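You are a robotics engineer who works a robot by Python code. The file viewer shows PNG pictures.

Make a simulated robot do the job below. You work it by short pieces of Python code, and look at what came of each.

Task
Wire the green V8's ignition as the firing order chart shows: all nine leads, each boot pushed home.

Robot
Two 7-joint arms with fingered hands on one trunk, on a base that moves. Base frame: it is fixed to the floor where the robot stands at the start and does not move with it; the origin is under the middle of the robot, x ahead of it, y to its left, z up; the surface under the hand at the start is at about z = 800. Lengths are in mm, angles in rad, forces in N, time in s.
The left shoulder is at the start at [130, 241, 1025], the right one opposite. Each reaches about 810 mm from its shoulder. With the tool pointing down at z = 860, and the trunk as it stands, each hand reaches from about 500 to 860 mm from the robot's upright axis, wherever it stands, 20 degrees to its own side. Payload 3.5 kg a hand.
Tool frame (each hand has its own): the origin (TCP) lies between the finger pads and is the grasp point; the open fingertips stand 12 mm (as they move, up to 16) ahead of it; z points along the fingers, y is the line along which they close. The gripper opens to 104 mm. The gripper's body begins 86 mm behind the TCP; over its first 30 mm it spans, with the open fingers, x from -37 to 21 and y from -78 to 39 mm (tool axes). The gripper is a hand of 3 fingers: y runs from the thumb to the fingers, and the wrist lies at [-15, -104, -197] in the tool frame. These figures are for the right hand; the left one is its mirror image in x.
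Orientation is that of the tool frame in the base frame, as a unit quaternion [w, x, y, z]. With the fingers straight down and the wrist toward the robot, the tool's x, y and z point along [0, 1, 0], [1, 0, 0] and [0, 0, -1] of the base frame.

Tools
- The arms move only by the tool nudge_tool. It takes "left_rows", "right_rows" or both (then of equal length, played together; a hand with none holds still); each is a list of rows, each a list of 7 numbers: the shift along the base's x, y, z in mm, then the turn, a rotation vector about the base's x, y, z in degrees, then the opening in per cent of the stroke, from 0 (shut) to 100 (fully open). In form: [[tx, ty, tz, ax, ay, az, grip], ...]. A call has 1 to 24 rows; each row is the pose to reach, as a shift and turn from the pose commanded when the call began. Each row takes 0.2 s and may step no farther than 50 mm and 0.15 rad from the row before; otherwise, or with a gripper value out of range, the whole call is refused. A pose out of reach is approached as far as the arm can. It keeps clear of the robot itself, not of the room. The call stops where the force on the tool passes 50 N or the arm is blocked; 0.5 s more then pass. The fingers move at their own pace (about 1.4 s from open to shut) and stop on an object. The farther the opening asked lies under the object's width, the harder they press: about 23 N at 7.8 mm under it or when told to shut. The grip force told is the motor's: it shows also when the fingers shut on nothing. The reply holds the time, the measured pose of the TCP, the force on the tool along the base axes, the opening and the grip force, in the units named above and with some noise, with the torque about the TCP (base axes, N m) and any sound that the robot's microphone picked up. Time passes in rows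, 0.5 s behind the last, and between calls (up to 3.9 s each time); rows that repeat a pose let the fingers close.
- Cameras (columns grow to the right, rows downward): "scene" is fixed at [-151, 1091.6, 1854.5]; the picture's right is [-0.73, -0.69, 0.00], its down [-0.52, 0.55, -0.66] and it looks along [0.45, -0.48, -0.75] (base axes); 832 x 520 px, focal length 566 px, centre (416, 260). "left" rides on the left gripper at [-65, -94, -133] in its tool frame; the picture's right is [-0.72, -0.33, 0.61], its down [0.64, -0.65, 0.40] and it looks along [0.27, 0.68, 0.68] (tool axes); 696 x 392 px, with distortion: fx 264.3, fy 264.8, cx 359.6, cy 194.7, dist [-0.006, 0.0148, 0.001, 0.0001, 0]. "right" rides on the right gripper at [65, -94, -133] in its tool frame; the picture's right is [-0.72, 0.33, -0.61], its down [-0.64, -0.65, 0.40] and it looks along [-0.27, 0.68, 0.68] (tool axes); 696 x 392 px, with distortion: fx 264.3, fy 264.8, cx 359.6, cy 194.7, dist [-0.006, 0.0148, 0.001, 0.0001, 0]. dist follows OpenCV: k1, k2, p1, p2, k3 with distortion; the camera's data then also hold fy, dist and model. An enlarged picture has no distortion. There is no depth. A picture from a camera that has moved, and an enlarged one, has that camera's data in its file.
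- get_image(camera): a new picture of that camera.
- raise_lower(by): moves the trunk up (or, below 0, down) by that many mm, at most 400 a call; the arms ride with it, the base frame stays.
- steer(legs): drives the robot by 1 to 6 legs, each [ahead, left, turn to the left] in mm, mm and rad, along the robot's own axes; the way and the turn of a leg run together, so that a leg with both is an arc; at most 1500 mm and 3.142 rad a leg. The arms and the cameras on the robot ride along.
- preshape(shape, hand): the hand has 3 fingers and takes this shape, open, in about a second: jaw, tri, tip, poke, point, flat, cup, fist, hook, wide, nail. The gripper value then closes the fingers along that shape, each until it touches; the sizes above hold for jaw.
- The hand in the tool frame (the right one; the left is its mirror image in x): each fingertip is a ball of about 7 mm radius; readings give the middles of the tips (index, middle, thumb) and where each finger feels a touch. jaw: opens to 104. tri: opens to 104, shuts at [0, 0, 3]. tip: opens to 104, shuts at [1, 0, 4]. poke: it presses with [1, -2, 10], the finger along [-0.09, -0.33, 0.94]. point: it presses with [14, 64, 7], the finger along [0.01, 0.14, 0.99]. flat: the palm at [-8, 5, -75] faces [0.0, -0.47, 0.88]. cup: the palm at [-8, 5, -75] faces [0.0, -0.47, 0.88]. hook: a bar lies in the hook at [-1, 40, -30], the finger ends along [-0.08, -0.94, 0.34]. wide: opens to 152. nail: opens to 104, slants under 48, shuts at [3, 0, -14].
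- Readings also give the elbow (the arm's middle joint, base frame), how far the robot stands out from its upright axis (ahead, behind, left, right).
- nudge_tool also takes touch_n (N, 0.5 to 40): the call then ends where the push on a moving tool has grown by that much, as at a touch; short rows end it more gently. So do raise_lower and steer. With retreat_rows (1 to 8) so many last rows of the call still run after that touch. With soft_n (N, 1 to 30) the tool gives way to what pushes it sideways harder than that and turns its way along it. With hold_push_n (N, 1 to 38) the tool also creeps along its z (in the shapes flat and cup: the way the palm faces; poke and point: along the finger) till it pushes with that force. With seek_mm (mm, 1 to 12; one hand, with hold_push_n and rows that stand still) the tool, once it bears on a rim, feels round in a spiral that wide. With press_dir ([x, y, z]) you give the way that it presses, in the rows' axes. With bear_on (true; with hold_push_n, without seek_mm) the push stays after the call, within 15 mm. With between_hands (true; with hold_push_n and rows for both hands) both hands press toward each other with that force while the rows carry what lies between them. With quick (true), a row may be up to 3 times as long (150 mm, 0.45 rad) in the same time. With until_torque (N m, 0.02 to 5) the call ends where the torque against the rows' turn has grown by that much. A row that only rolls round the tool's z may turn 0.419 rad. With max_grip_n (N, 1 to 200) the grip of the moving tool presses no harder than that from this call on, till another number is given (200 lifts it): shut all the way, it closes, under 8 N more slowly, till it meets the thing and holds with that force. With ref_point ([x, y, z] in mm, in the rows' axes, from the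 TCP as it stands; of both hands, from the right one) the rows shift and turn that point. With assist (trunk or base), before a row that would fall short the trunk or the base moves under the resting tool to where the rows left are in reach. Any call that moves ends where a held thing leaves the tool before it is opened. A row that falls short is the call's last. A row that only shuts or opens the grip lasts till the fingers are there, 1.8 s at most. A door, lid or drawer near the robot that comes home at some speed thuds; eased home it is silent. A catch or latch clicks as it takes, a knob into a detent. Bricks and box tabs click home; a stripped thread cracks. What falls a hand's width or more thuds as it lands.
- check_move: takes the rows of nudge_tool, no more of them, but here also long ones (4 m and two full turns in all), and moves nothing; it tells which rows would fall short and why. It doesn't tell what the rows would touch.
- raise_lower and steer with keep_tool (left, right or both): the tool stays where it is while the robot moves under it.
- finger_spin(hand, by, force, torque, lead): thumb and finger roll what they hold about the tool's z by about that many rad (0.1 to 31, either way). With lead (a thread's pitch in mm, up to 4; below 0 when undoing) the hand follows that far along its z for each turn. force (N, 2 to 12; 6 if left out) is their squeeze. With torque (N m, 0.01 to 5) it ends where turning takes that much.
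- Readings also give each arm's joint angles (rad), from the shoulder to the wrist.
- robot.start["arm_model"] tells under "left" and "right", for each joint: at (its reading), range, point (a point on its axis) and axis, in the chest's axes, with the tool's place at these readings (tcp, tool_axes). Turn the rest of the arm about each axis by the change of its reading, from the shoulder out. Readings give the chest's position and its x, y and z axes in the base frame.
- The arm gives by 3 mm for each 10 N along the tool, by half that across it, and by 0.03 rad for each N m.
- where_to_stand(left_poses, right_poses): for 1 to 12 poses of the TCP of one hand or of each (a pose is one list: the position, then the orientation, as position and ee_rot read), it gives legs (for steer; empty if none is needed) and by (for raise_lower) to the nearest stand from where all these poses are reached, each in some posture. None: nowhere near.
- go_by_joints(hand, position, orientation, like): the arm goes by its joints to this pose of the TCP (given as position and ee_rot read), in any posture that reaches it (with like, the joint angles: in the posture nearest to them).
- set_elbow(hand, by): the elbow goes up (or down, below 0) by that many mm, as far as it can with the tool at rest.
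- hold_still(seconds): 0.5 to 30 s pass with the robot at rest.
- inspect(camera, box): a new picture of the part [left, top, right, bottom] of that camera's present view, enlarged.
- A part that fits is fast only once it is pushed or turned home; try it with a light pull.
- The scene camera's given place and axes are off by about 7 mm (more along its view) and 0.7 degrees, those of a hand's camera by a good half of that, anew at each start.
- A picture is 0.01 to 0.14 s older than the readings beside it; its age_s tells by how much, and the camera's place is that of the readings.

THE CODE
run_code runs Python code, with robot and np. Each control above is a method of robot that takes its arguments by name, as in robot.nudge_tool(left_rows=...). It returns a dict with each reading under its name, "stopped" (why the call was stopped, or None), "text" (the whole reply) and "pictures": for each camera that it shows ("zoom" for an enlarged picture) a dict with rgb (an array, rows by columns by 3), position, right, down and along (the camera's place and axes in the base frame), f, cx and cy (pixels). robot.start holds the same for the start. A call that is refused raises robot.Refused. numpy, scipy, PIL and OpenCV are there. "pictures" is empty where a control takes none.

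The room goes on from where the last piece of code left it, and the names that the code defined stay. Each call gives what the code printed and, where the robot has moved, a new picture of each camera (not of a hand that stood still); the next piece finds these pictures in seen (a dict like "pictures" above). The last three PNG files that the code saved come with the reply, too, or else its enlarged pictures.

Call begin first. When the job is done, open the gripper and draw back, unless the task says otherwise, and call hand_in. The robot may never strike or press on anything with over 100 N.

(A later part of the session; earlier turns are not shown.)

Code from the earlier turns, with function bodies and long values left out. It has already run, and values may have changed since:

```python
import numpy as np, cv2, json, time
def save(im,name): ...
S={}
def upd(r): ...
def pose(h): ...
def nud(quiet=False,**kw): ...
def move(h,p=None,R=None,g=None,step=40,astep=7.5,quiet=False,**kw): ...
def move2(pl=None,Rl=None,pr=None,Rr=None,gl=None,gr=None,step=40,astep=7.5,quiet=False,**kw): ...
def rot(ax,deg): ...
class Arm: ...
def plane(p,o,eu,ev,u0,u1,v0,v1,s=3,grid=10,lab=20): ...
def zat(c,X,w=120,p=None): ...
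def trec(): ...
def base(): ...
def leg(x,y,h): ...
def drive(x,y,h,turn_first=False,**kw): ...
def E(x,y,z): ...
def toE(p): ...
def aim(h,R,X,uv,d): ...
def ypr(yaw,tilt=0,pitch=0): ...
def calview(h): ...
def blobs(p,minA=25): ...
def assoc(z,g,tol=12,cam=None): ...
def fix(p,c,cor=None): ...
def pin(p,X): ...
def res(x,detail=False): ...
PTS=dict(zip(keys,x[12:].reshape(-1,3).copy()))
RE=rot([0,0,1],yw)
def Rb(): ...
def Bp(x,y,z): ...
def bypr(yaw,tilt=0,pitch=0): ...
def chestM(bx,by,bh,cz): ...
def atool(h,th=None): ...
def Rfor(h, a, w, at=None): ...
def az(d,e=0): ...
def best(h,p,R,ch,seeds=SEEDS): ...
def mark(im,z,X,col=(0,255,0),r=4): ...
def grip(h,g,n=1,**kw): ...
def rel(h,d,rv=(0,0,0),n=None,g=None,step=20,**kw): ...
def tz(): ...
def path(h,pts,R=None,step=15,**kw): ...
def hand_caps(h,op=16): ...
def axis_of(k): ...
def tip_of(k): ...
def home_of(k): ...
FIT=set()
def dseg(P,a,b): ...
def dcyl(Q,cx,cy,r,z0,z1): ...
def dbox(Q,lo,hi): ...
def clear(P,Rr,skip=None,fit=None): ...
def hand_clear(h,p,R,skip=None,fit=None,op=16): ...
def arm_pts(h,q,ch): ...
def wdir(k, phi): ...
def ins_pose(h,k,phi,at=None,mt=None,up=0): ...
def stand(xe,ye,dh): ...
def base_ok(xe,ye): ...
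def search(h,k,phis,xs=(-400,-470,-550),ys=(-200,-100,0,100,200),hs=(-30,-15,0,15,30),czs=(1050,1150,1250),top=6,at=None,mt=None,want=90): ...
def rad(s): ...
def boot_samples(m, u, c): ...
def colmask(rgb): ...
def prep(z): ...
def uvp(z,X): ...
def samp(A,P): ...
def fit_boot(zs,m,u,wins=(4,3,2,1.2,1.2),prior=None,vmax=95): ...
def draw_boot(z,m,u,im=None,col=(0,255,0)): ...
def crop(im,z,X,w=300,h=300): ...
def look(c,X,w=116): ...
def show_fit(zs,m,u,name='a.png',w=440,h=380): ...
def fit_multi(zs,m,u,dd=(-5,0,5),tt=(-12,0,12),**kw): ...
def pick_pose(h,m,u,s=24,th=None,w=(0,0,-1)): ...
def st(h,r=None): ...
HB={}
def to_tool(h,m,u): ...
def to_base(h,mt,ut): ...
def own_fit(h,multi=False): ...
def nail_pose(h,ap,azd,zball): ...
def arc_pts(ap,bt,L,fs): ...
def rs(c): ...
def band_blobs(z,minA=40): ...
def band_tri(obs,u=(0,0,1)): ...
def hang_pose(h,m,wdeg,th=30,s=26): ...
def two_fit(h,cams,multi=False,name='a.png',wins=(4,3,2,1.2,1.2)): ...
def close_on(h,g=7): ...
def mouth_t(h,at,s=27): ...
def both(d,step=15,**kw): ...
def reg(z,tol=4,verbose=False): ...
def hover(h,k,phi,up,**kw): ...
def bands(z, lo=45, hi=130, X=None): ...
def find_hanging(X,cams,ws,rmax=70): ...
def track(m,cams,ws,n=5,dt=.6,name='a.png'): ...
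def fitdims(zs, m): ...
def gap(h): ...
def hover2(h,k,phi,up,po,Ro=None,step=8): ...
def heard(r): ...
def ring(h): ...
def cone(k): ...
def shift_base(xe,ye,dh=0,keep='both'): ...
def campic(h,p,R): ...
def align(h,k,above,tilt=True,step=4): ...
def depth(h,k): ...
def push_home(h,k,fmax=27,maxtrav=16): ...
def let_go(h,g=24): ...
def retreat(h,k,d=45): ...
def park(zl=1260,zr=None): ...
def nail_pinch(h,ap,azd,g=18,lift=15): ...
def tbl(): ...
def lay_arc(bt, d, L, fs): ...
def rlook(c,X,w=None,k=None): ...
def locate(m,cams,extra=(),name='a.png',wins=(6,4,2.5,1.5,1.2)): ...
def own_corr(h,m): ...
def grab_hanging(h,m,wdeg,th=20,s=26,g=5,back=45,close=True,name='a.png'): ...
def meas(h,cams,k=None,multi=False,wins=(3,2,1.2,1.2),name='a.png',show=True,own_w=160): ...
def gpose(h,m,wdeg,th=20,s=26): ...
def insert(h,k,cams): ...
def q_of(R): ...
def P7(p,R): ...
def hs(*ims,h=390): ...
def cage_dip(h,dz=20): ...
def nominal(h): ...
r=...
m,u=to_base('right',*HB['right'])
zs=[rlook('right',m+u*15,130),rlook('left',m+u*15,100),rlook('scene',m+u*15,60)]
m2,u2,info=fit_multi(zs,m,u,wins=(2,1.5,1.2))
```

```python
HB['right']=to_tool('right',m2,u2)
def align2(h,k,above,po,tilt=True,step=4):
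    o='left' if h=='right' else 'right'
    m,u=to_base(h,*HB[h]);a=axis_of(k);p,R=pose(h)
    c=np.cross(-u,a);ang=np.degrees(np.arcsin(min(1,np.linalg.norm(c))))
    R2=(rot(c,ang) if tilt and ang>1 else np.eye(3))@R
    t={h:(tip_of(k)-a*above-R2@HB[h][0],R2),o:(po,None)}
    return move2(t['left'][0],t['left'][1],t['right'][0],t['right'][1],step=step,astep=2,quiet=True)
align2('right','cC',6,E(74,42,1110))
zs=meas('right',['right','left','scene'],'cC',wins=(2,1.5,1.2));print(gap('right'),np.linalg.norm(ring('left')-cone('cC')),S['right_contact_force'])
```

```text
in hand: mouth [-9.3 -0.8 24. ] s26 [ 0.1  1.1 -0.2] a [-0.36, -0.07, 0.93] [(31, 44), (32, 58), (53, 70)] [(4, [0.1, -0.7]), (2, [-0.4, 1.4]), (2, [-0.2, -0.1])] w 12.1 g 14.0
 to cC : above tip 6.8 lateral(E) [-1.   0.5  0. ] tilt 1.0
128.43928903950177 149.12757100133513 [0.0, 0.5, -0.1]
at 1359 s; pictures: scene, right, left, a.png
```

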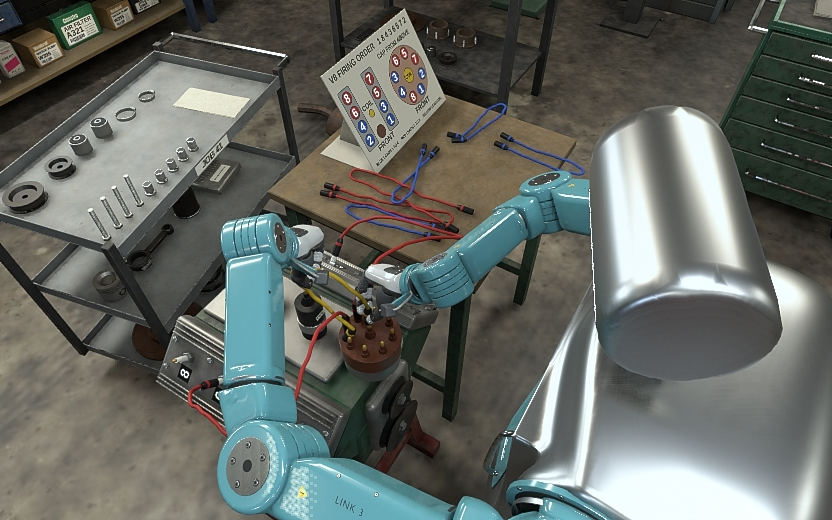

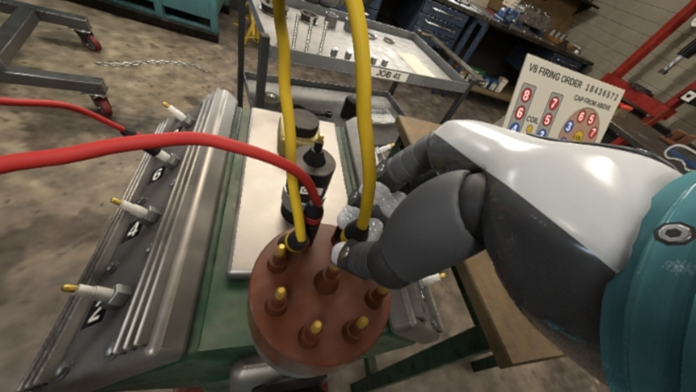

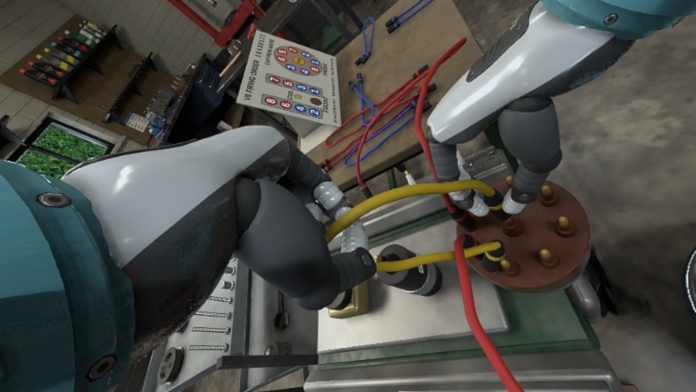

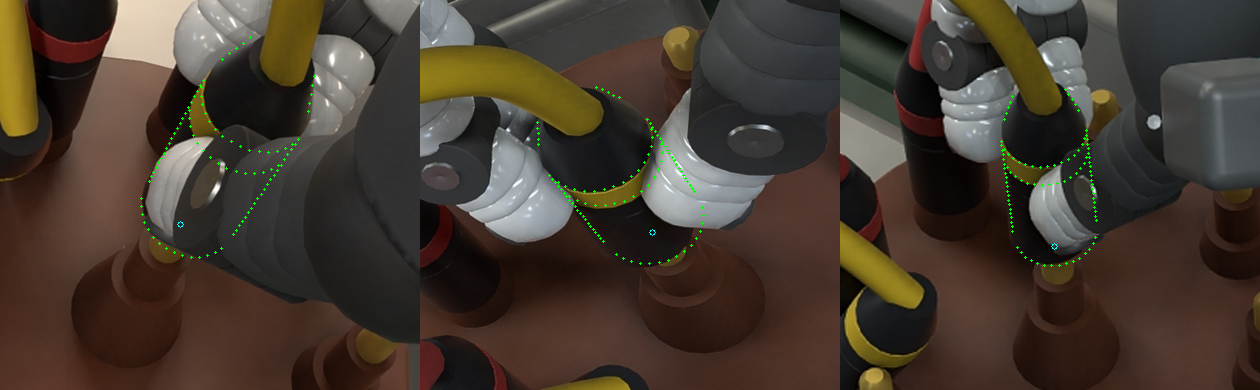

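```python
align('right','cC',4,tilt=False)
ok=insert('right','cC',['left','scene'])
```

```text
stop=stopped in row 8 (right hand): the force on the tool changed by as much as was asked; the commanded pose now lies on the row's line, as far along as the tool got | r p=[317.8, 720.7, 1002.0] F=[0.0, -0.1, 0.3] w=12.4 g=16.7 || right joints allow a turn about the tool's z of: [1.222, -3.84] / stopped in row 8 (right hand): the force on the tool changed by as much as was asked; the commanded pose now lies on the row's line, as far along as the tool got
first stop at depth 6.1 True
at 1364 s; pictures: scene, right, a.png
```

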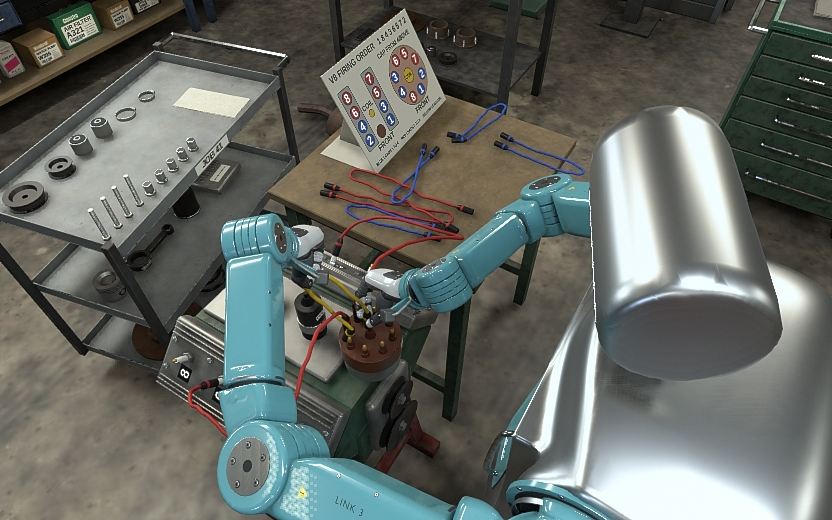

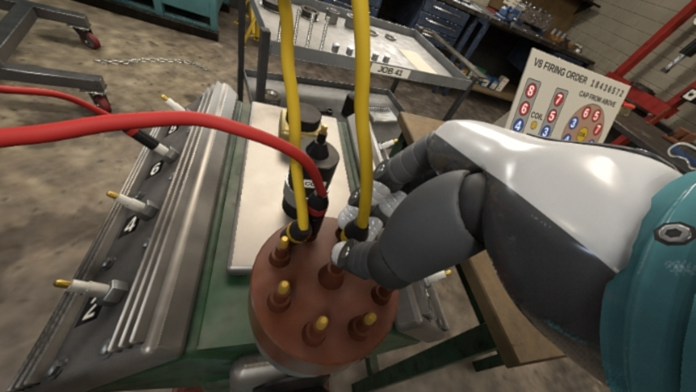

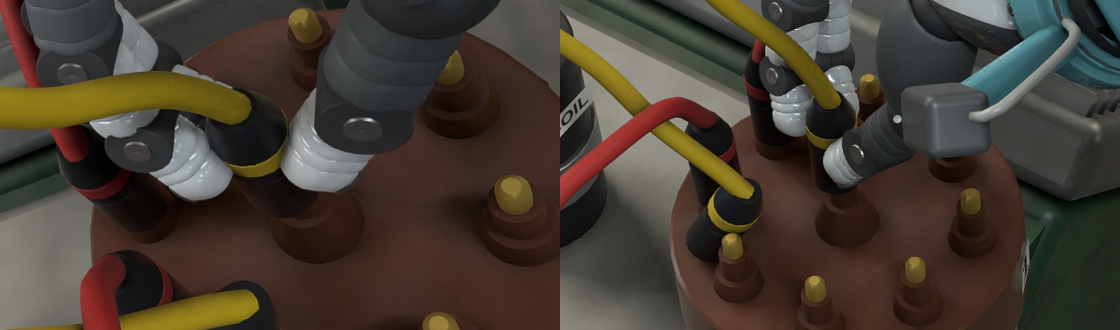

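```python
zs=meas('right',['right','left','scene'],'cC',wins=(2,1.5,1.2))
```

```text
in hand: mouth [-11.   -0.9  25.8] s26 [-0.9  1.6  2. ] a [-0.39, -0.1, 0.92] [(32, 48), (42, 59), (56, 69)] [(4, [0.7, -0.0]), (5, [0.0, 1.6]), (4, [-0.1, -0.1])] w 12.4 g 16.7
 to cC : above tip -8.3 lateral(E) [ 1.  -0.5  0. ] tilt 3.0
at 1367 s; pictures: a.png
```

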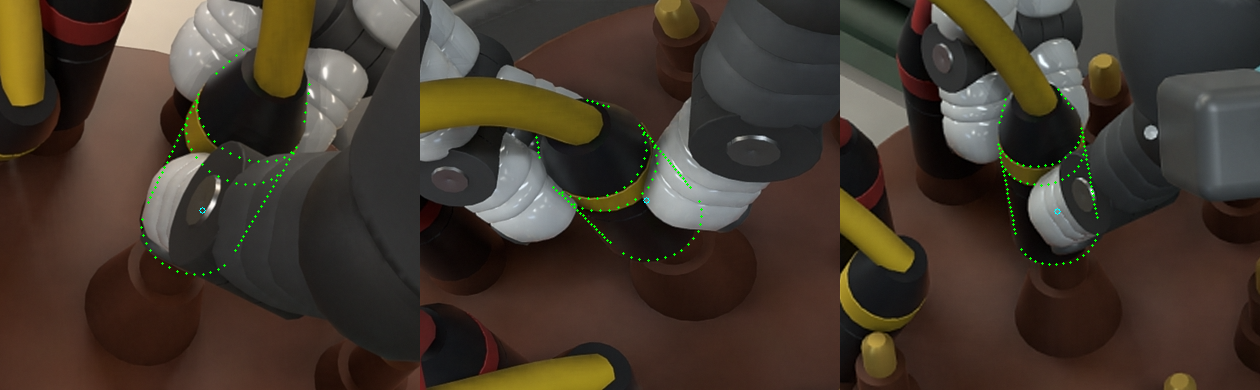

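```python
ok=push_home('right','cC',maxtrav=18)
save(hs(*[look(c,tip_of('cC'),w)['rgb'] for c,w in (('left',120),('scene',70))],h=350),'a.png')
```

```text
depth~8.3 F=4.4 side=0.8 w=11.9 g=22 
  depth~11.7 F=4.7 side=2.3 w=11.9 g=22 
  depth~14.6 F=5.6 side=2.1 w=12.8 g=22 
  depth~14.8 F=9.9 side=1.8 w=12.6 g=22 
  depth~16.5 F=12.1 side=1.5 w=12.6 g=21 
  depth~15.9 F=16.5 side=4.0 w=12.7 g=22 
  depth~18.3 F=17.3 side=3.8 w=13.0 g=22 
  depth~18.0 F=19.2 side=3.0 w=13.3 g=22 
  depth~19.4 F=20.5 side=2.5 w=13.3 g=22 
  depth~22.0 F=21.3 side=3.5 w=13.3 g=22 
  depth~27.6 F=13.5 side=2.6 w=12.5 g=22 
  snapped False F after easing [-0.9, 2.3, 7.8]
at 1380 s; pictures: scene, right, a.png
```

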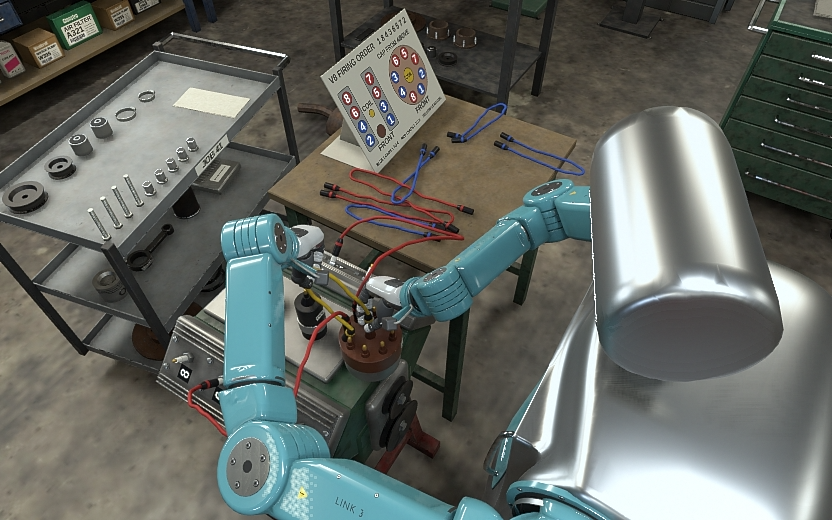

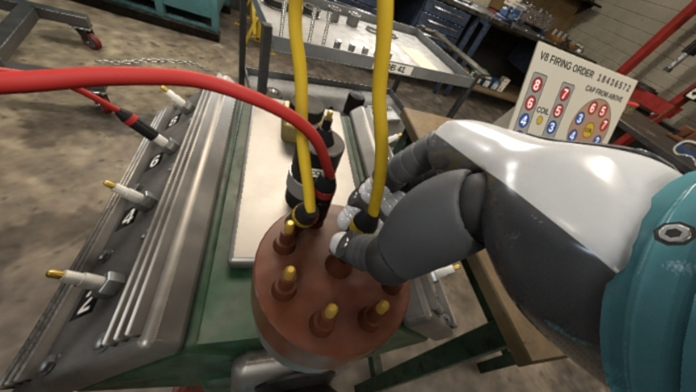

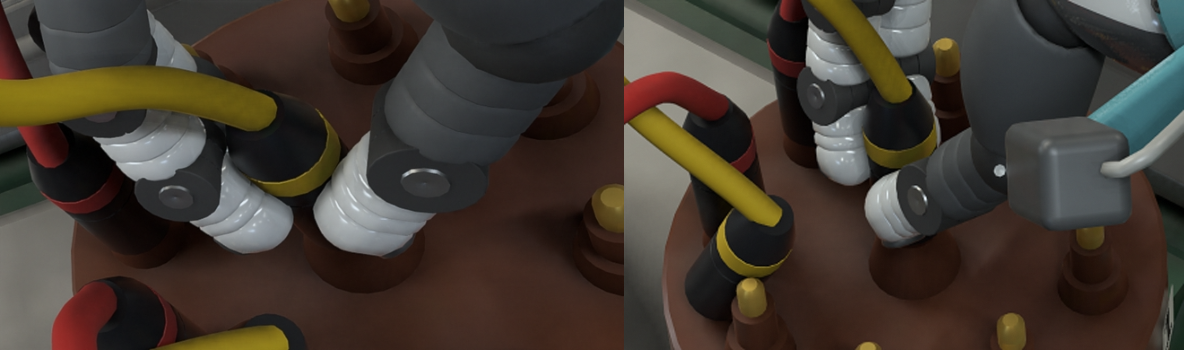

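```python
nud(quiet=True,right_rows=[[0,0,0,0,0,0,x] for x in (8,14,20,24,24)],max_grip_n=200)
print(S['right_contact_force'])
def seat(k,cams,ws=None,name='a.png',d0=18):
    a=axis_of(k);m=tip_of(k)+a*d0;u=-a
    zs=[rlook(c,m+u*20,(ws or {}).get(c)) for c in cams]
    m2,u2,info=fit_multi(zs,m,u,tt=(0,),wins=(2,1.5,1.2))
    d=m2-tip_of(k);print(k,'depth %.1f'%(d@a),'lateral',((d-a*(d@a))@RE).round(1),'tilt %.1f'%np.degrees(np.arccos(min(1,-u2@a))),info)
    save(np.hstack([crop(draw_boot(z,m2,u2),z,m2+u2*18,440,390) for z in zs]),name);return m2,u2
m2,u2=seat('cC',['right','left','scene'],{'scene':70})
```

```text
[0.0, 0.3, -0.3]
cC depth 17.4 lateral [-0.6  0.2  0. ] tilt 6.2 [(68, 74), (61, 83), (71, 85)]
at 1386 s; pictures: scene, right, a.png
```

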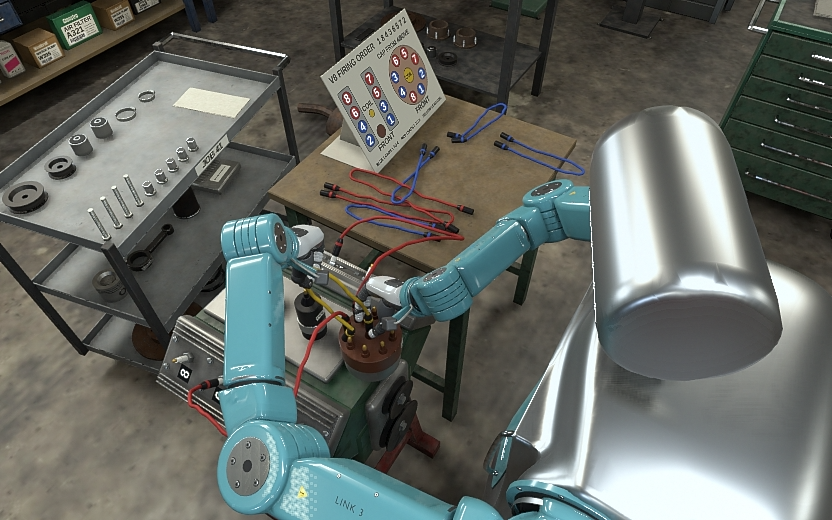

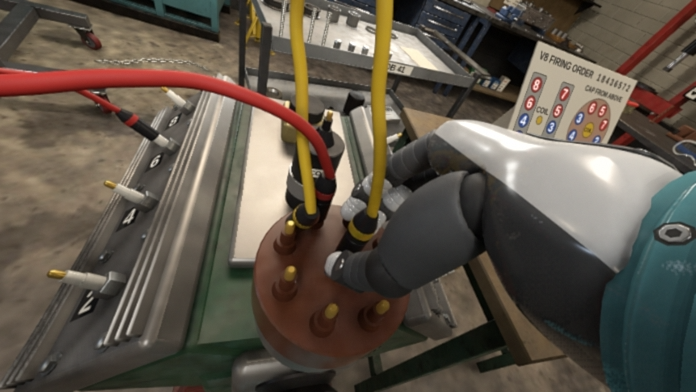

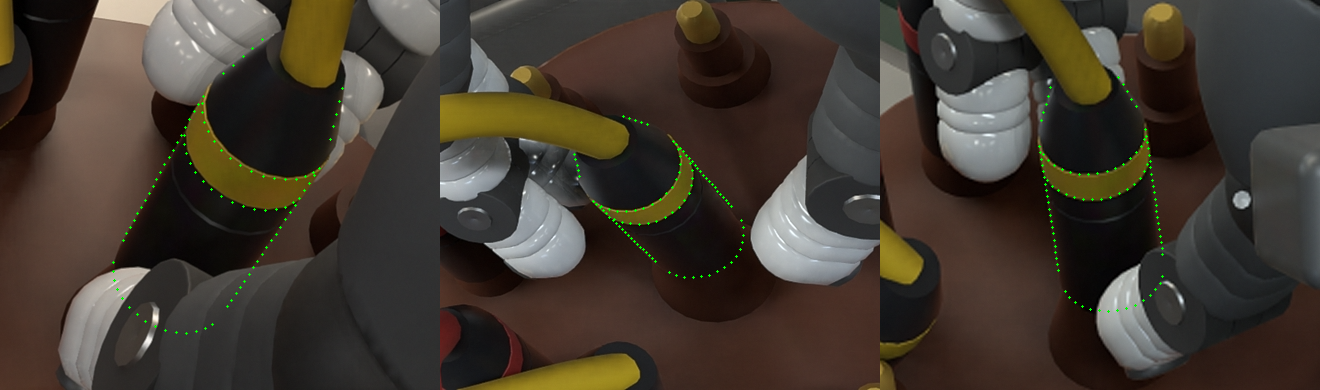

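```python
h='right';k='cC'
at=atool(h,np.radians(20));s=39;mt=np.array([0,1,3.])+at*s
p,R=ins_pose(h,k,60,at,mt,0)
pg=m2+u2*s-R@np.array([0,1,3.])
move(h,pg,R,step=4,quiet=True)
nud(quiet=True,right_rows=[[0,0,0,0,0,0,x] for x in (20,15,10,5,5)],max_grip_n=12);st(h)
HB[h]=to_tool(h,m2,u2)
zs=meas('right',['right','left','scene'],'cC',wins=(2,1.5,1.2));print(S['right_contact_force'])
```

```text
tips [[7.8, 10.8, 3.6], [-8.9, 9.1, 2.3], [0.1, -11.9, 2.2]] touch None
 in hand: mouth [-8.9 -4.2 39.2] s26 [-0.1 -1.1 15. ] a [-0.34, -0.12, 0.93] [(51, 62), (46, 62), (57, 66)] [(3, [-0.8, -0.9]), (3, [0.8, 0.8]), (4, [-0.1, 0.1])] w 11.3 g 11.9
 to cC : above tip -18.4 lateral(E) [-0.5 -0.2  0. ] tilt 6.9
[-1.9, -0.4, 1.3]
at 1395 s; pictures: scene, right, a.png
```

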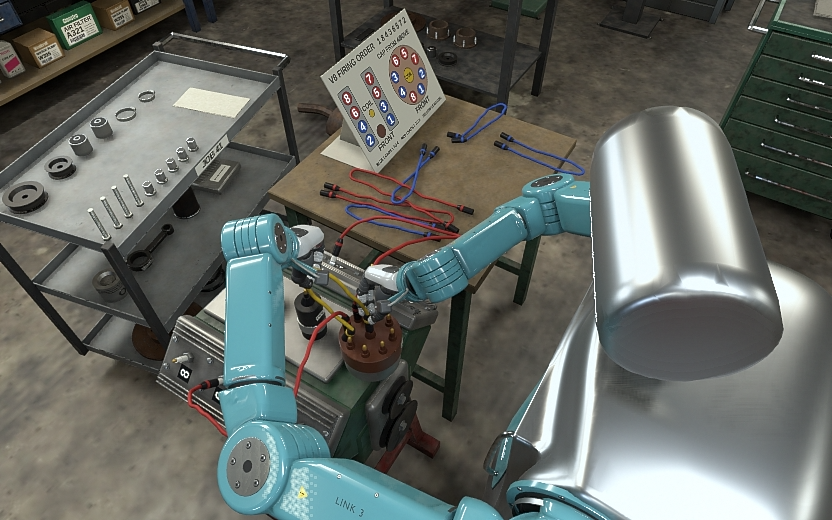

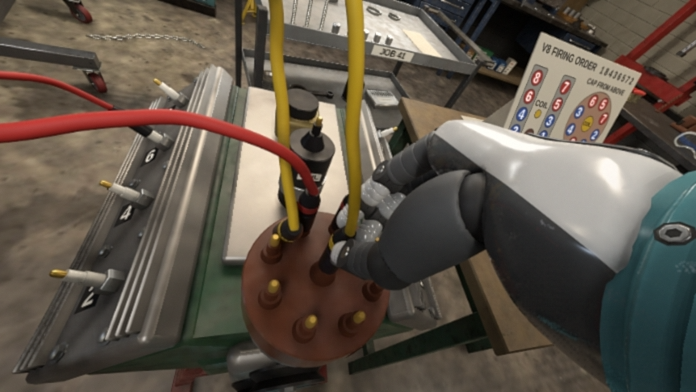

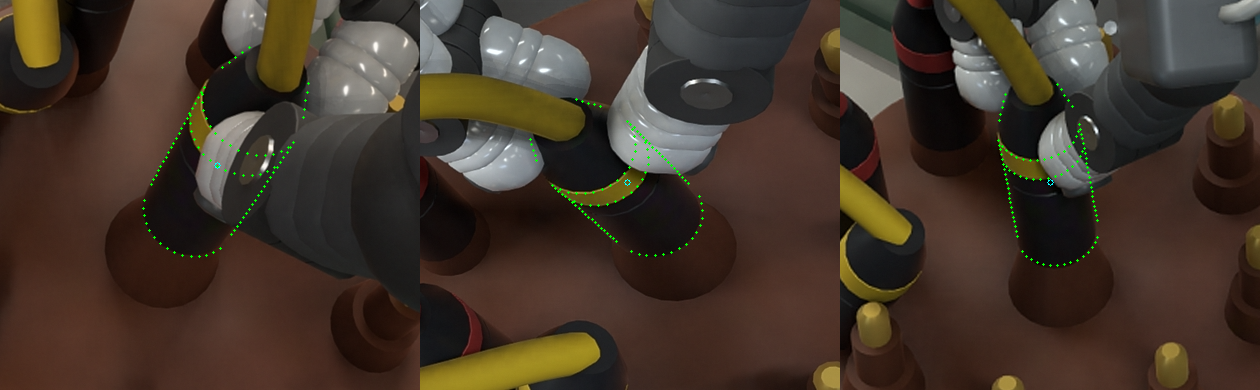

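```python
m,u=to_base(h,*HB[h]);a=axis_of(k);ul=u-a*(u@a);print(ul@RE)
r=rel(h,-ul*36,step=2);
zs=meas('right',['right','left','scene'],'cC',wins=(3,2,1.2),name='b.png')
ok=push_home('right','cC',fmax=30,maxtrav=9)
save(hs(*[look(c,tip_of('cC'),w)['rgb'] for c,w in (('left',120),('scene',70))],h=350),'a.png')
```

```text
[ 0.1 -0.1  0. ]
stop=None | r p=[317.6, 714.8, 1003.8] F=[0.9, -0.3, 2.3] w=11.1 g=12.1 || right joints allow a turn about the tool's z of: [1.222, -3.665]
 in hand: mouth [-9.2 -2.9 38.6] s26 [-0.3 -0.3 14.3] a [-0.34, -0.1, 0.93] [(50, 59), (47, 66), (50, 66)] [(3, [0.7, -2.9]), (3, [0.6, 0.3]), (4, [-0.1, 0.1])] w 11.1 g 12.1
 to cC : above tip -18.0 lateral(E) [-0.8  0.1  0. ] tilt 5.8
  depth~16.9 F=8.9 side=0.9 w=2.4 g=22 ['heard: snap']
  depth~18.9 F=11.8 side=5.7 w=1.1 g=16 
  depth~18.4 F=12.7 side=5.5 w=0.2 g=5 
  depth~19.1 F=16.9 side=5.2 w=0.2 g=4 
  snapped True F after easing [-4.5, 3.4, 8.5]
at 1405 s; pictures: scene, right, b.png, a.png
```

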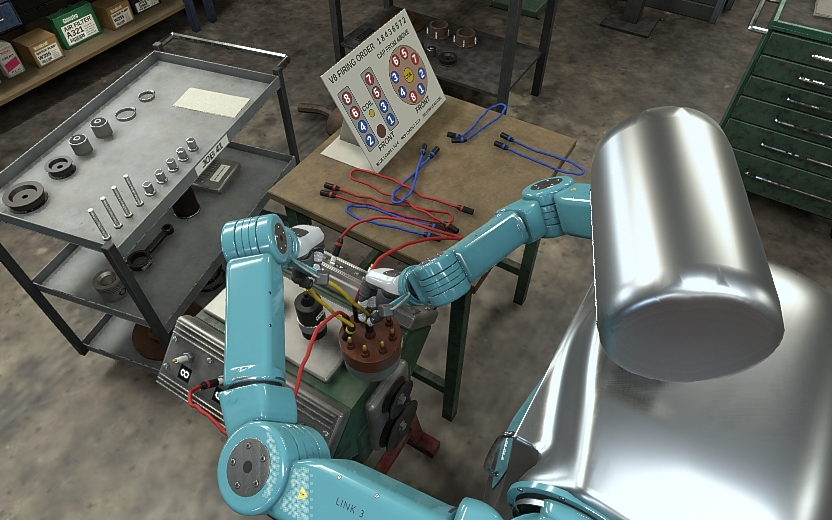

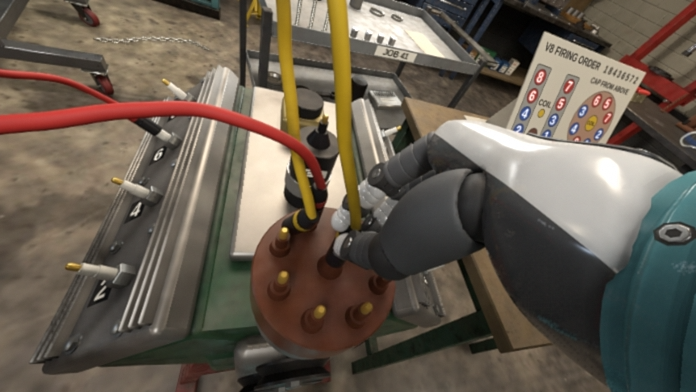

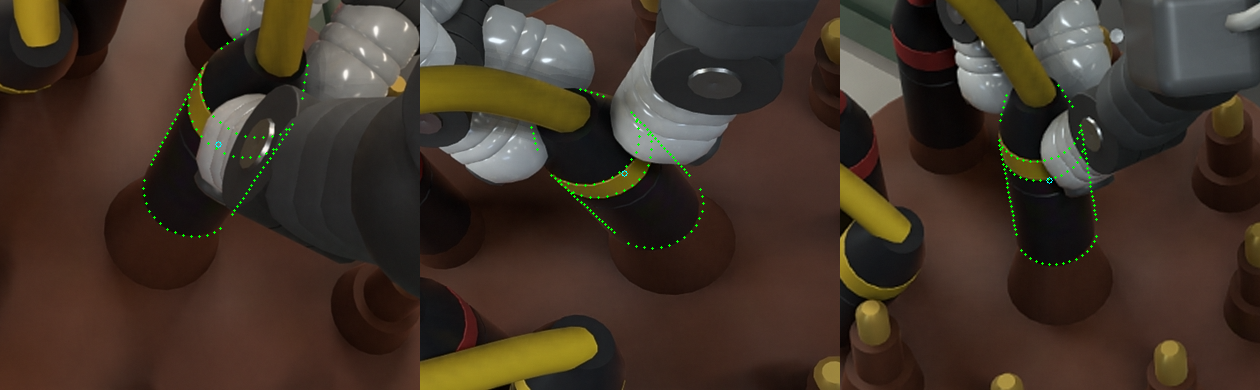

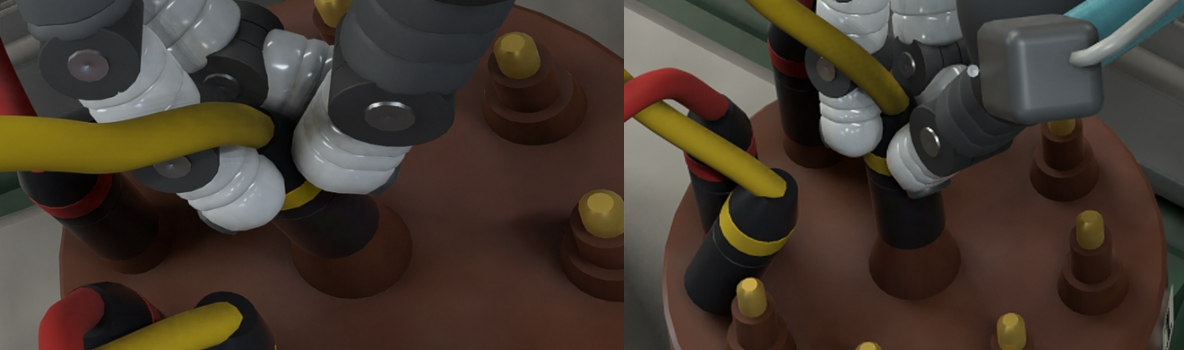

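```python
let_go('right')
retreat('right','cC')
m2,u2=seat('cC',['right','left','scene'],{'scene':70},d0=20);FIT.add('cC')
```

```text
cC depth 17.7 lateral [0.1 0.3 0. ] tilt 3.2 [(77, 88), (67, 84), (81, 92)]
at 1413 s; pictures: scene, right, a.png
```

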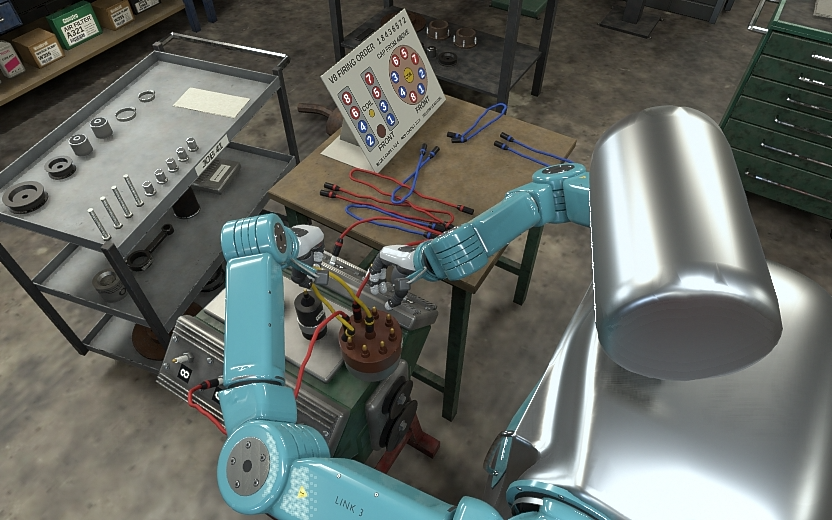

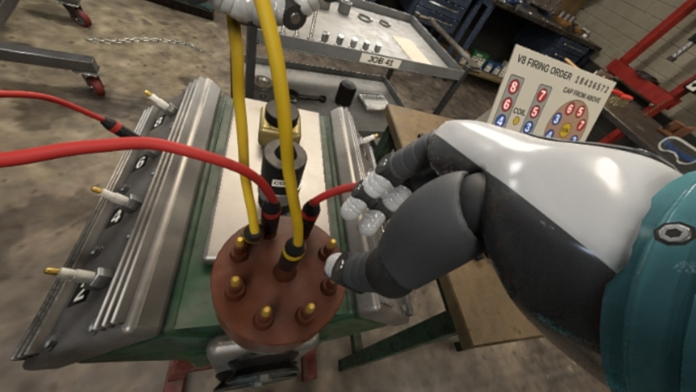

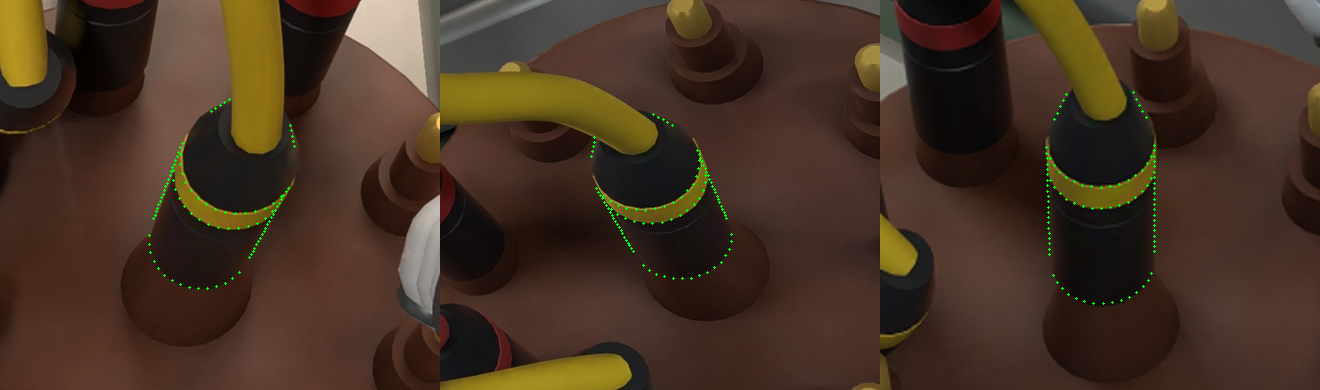

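```python
seat('c5',['right','left','scene'],{'scene':70},d0=20,name='b.png');seat('c6',['right','left','scene'],{'scene':70},d0=20,name='c.png')
print({k:(toE(PTS[k]).round(1),toE(tip_of(k)).round(1)) for k in ('cC','c5','c6','coil')})
z=look('scene',tip_of('cC'),50);save(z['rgb'],'a.png')
```

```text
c5 depth 18.3 lateral [-0.6  0.5  0. ] tilt 2.8 [(54, 60), (70, 90), (77, 82)]
c6 depth 18.7 lateral [-0.6  0.1  0. ] tilt 1.8 [(77, 87), (32, 45), (52, 64)]
{'cC': (array([ -0. ,  -0. , 977.3]), array([ -0. ,  -0. , 982.3])), 'c5': (array([ 39.8, -16.4, 969. ]), array([ 39.8, -16.4, 974. ])), 'c6': (array([ 39.8,  16.5, 969. ]), array([ 39.8,  16.5, 974. ])), 'coil': (array([150.1,  -0. , 976.8]), array([150.1,  -0. , 981.8]))}
at 1421 s; pictures: b.png, c.png, a.png
```

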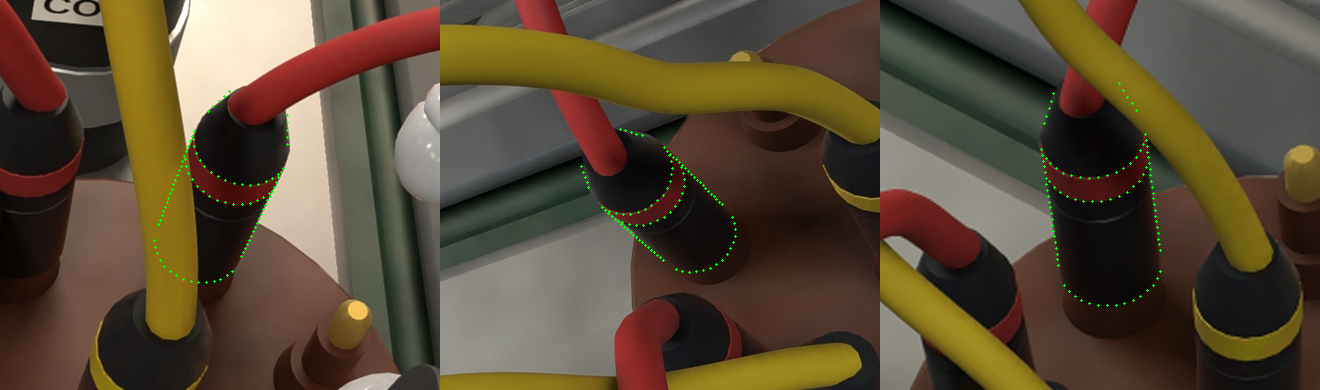

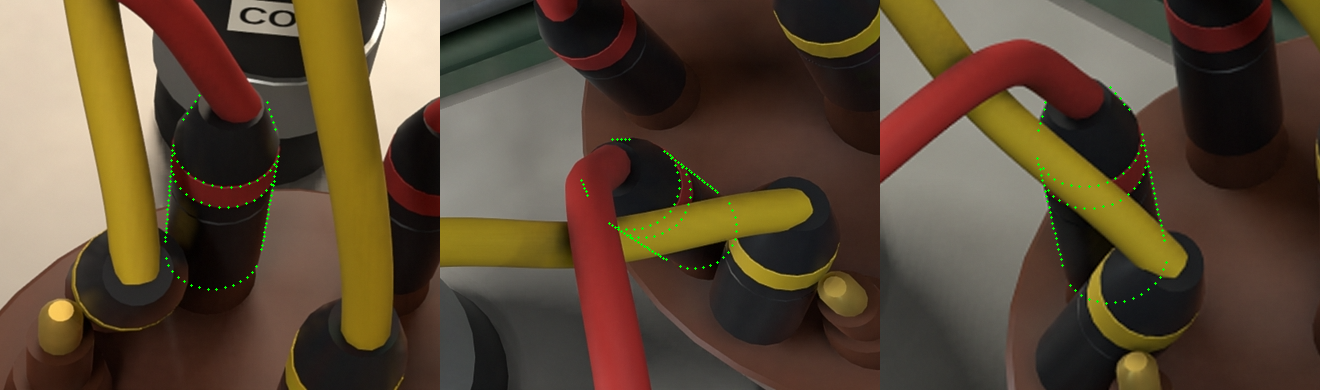

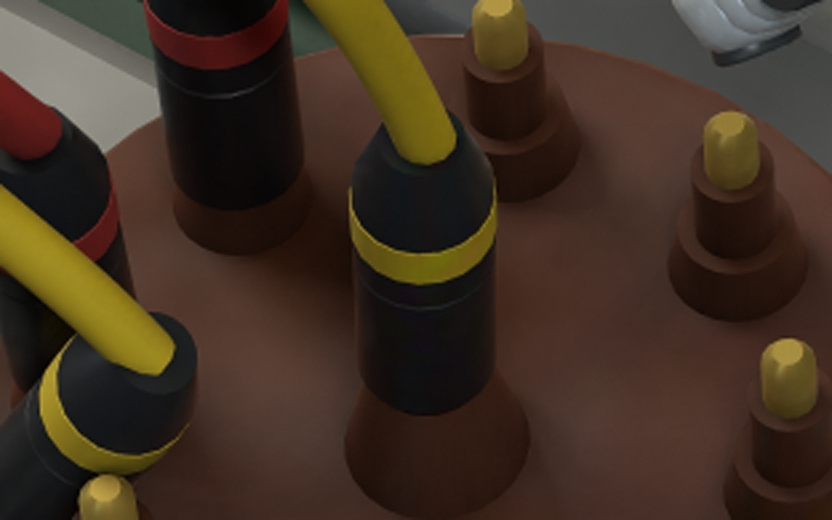

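```python
path('right',[E(-25,-45,1100),E(-30,-130,1170)],step=15,quiet=True)
r=path('left',[E(95,50,1100),E(108,50,1088)],step=6,touch_n=2.5)
print(np.linalg.norm(ring('left')-cone('cC')))
upd(robot.hold_still(seconds=1))
save(hs(look('scene',E(80,20,980),120)['rgb'],look('right',E(80,20,980),260)['rgb']),'a.png')
```

```text
stop=None | l p=[411.6, 789.9, 1087.7] F=[-0.3, -0.4, 0.5] w=0.2 g=7.7 || left joints allow a turn about the tool's z of: [0.349, -2.094]
154.63011431712144
at 1429 s; pictures: scene, right, left, a.png
```

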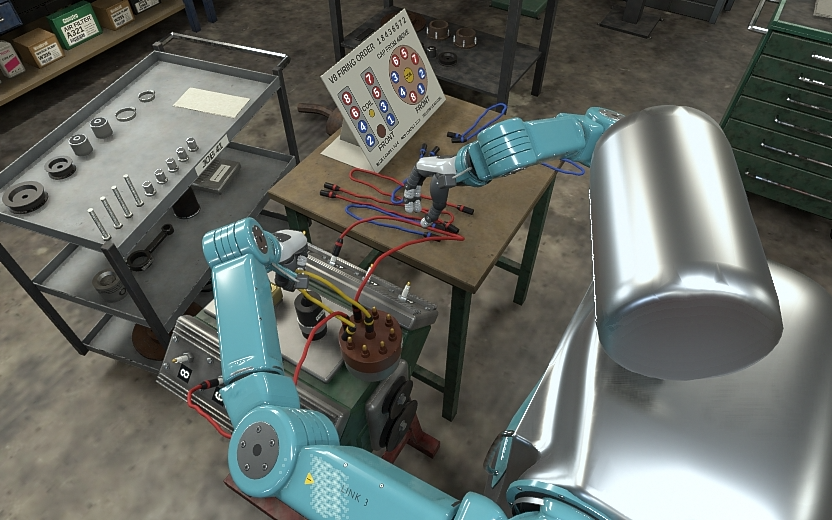

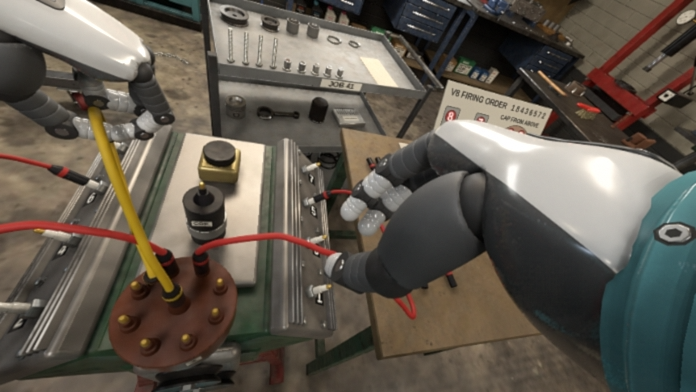

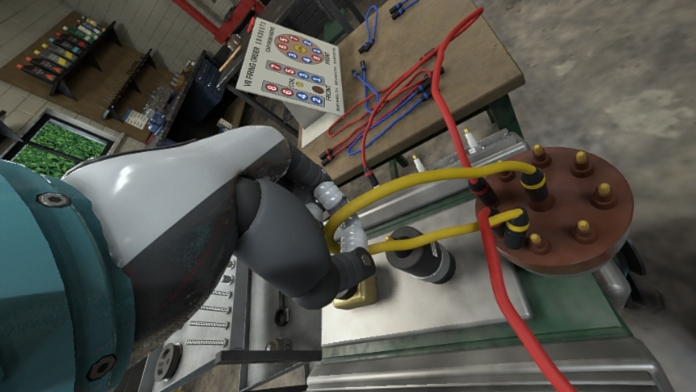

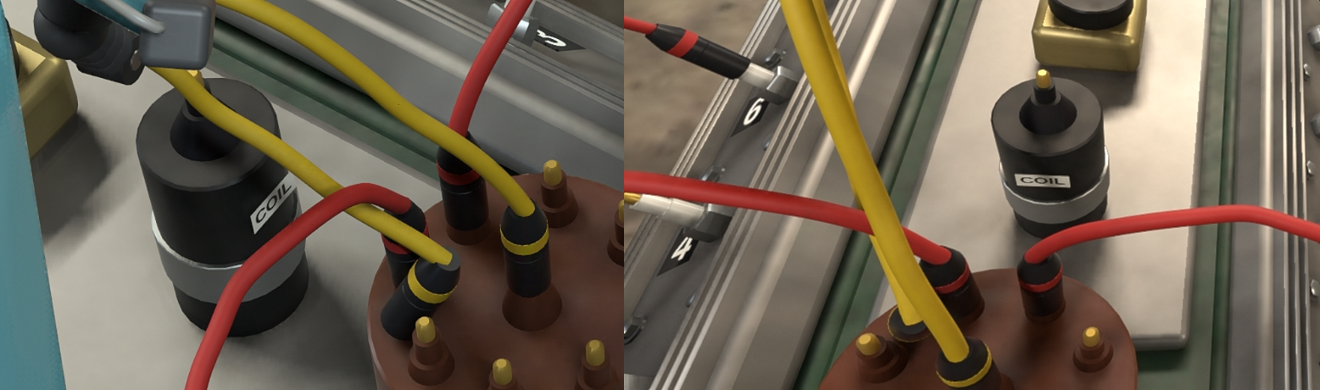

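```python
r=path('left',[E(128,62,1092)],ypr(-60),step=4,touch_n=3)
print(np.linalg.norm(ring('left')-cone('cC')))
a=look('scene',E(80,20,980),120)['rgb']
if r and not r['stopped']:
    r=path('left',[E(145,70,1092)],step=4,touch_n=3)
print(np.linalg.norm(ring('left')-cone('cC')))
upd(robot.hold_still(seconds=1));print(S['left_mean force'])
save(hs(a,look('scene',E(80,20,980),120)['rgb']),'a.png')
```

```text
stop=None | l p=[427.7, 809.3, 1093.0] F=[-1.4, -2.1, -1.4] w=0.2 g=8.2 || left joints allow a turn about the tool's z of: [0.349, -1.92]
177.22268426823123
stop=stopped in row 5 (left hand): the force on the tool changed by as much as was asked; the commanded pose now lies on the row's line, as far along as the tool got | l p=[437.8, 815.7, 1090.8] F=[-3.2, -2.6, -2.7] w=0.2 g=7.8 || left joints allow a turn about the tool's z of: [0.349, -1.745] / stopped in row 5 (left hand): the force on the tool changed by as much as was asked; the commanded pose now lies on the row's line, as far along as the tool got
185.63080799955208
[-1.98, -1.68, -2.09]
at 1436 s; pictures: scene, left, a.png
```

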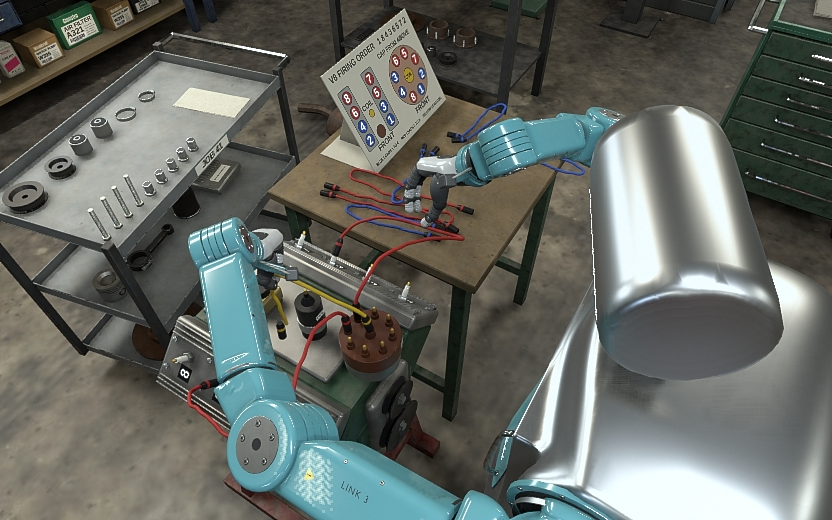

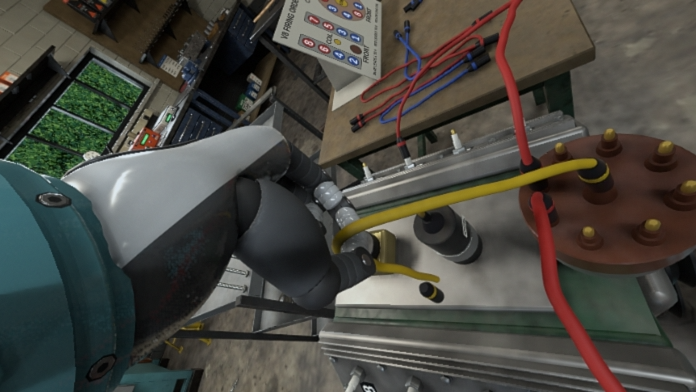

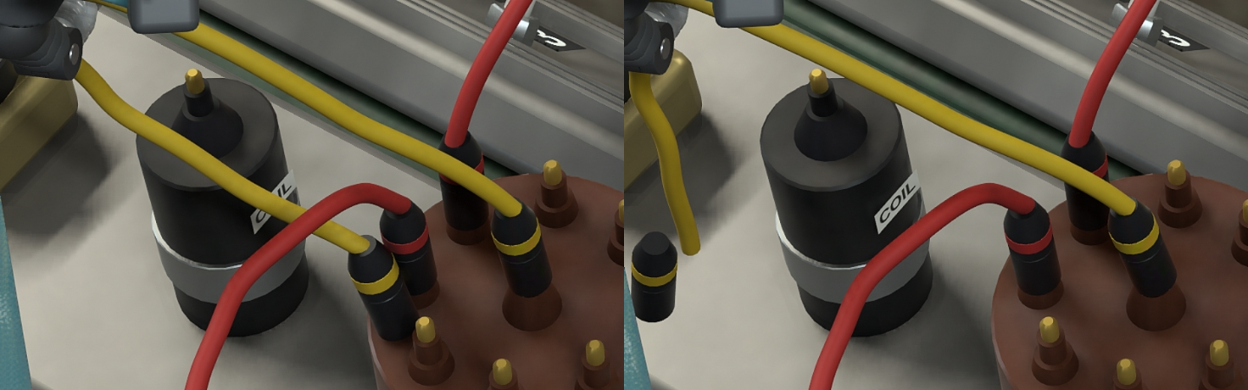

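```python
r=path('left',[E(108,52,1100)],step=5)
print(np.linalg.norm(ring('left')-cone('cC')))
upd(robot.hold_still(seconds=8));print(S['left_mean force'])
m2,u2=seat('cC',['right','left','scene'],{'scene':70},d0=18,name='b.png')
save(hs(look('scene',E(80,20,980),120)['rgb'],look('left',E(80,20,980),260)['rgb']),'a.png')
```

```text
stop=None | l p=[411.3, 794.2, 1099.5] F=[-0.3, 0.0, -0.8] w=0.2 g=7.9 || left joints allow a turn about the tool's z of: [0.524, -1.92]
164.28185247561865
[-0.19, -0.24, -0.27]
cC depth 18.6 lateral [-0.2 -0.2  0. ] tilt 7.4 [(80, 90), (69, 85), (78, 91)]
at 1452 s; pictures: scene, left, b.png, a.png
```

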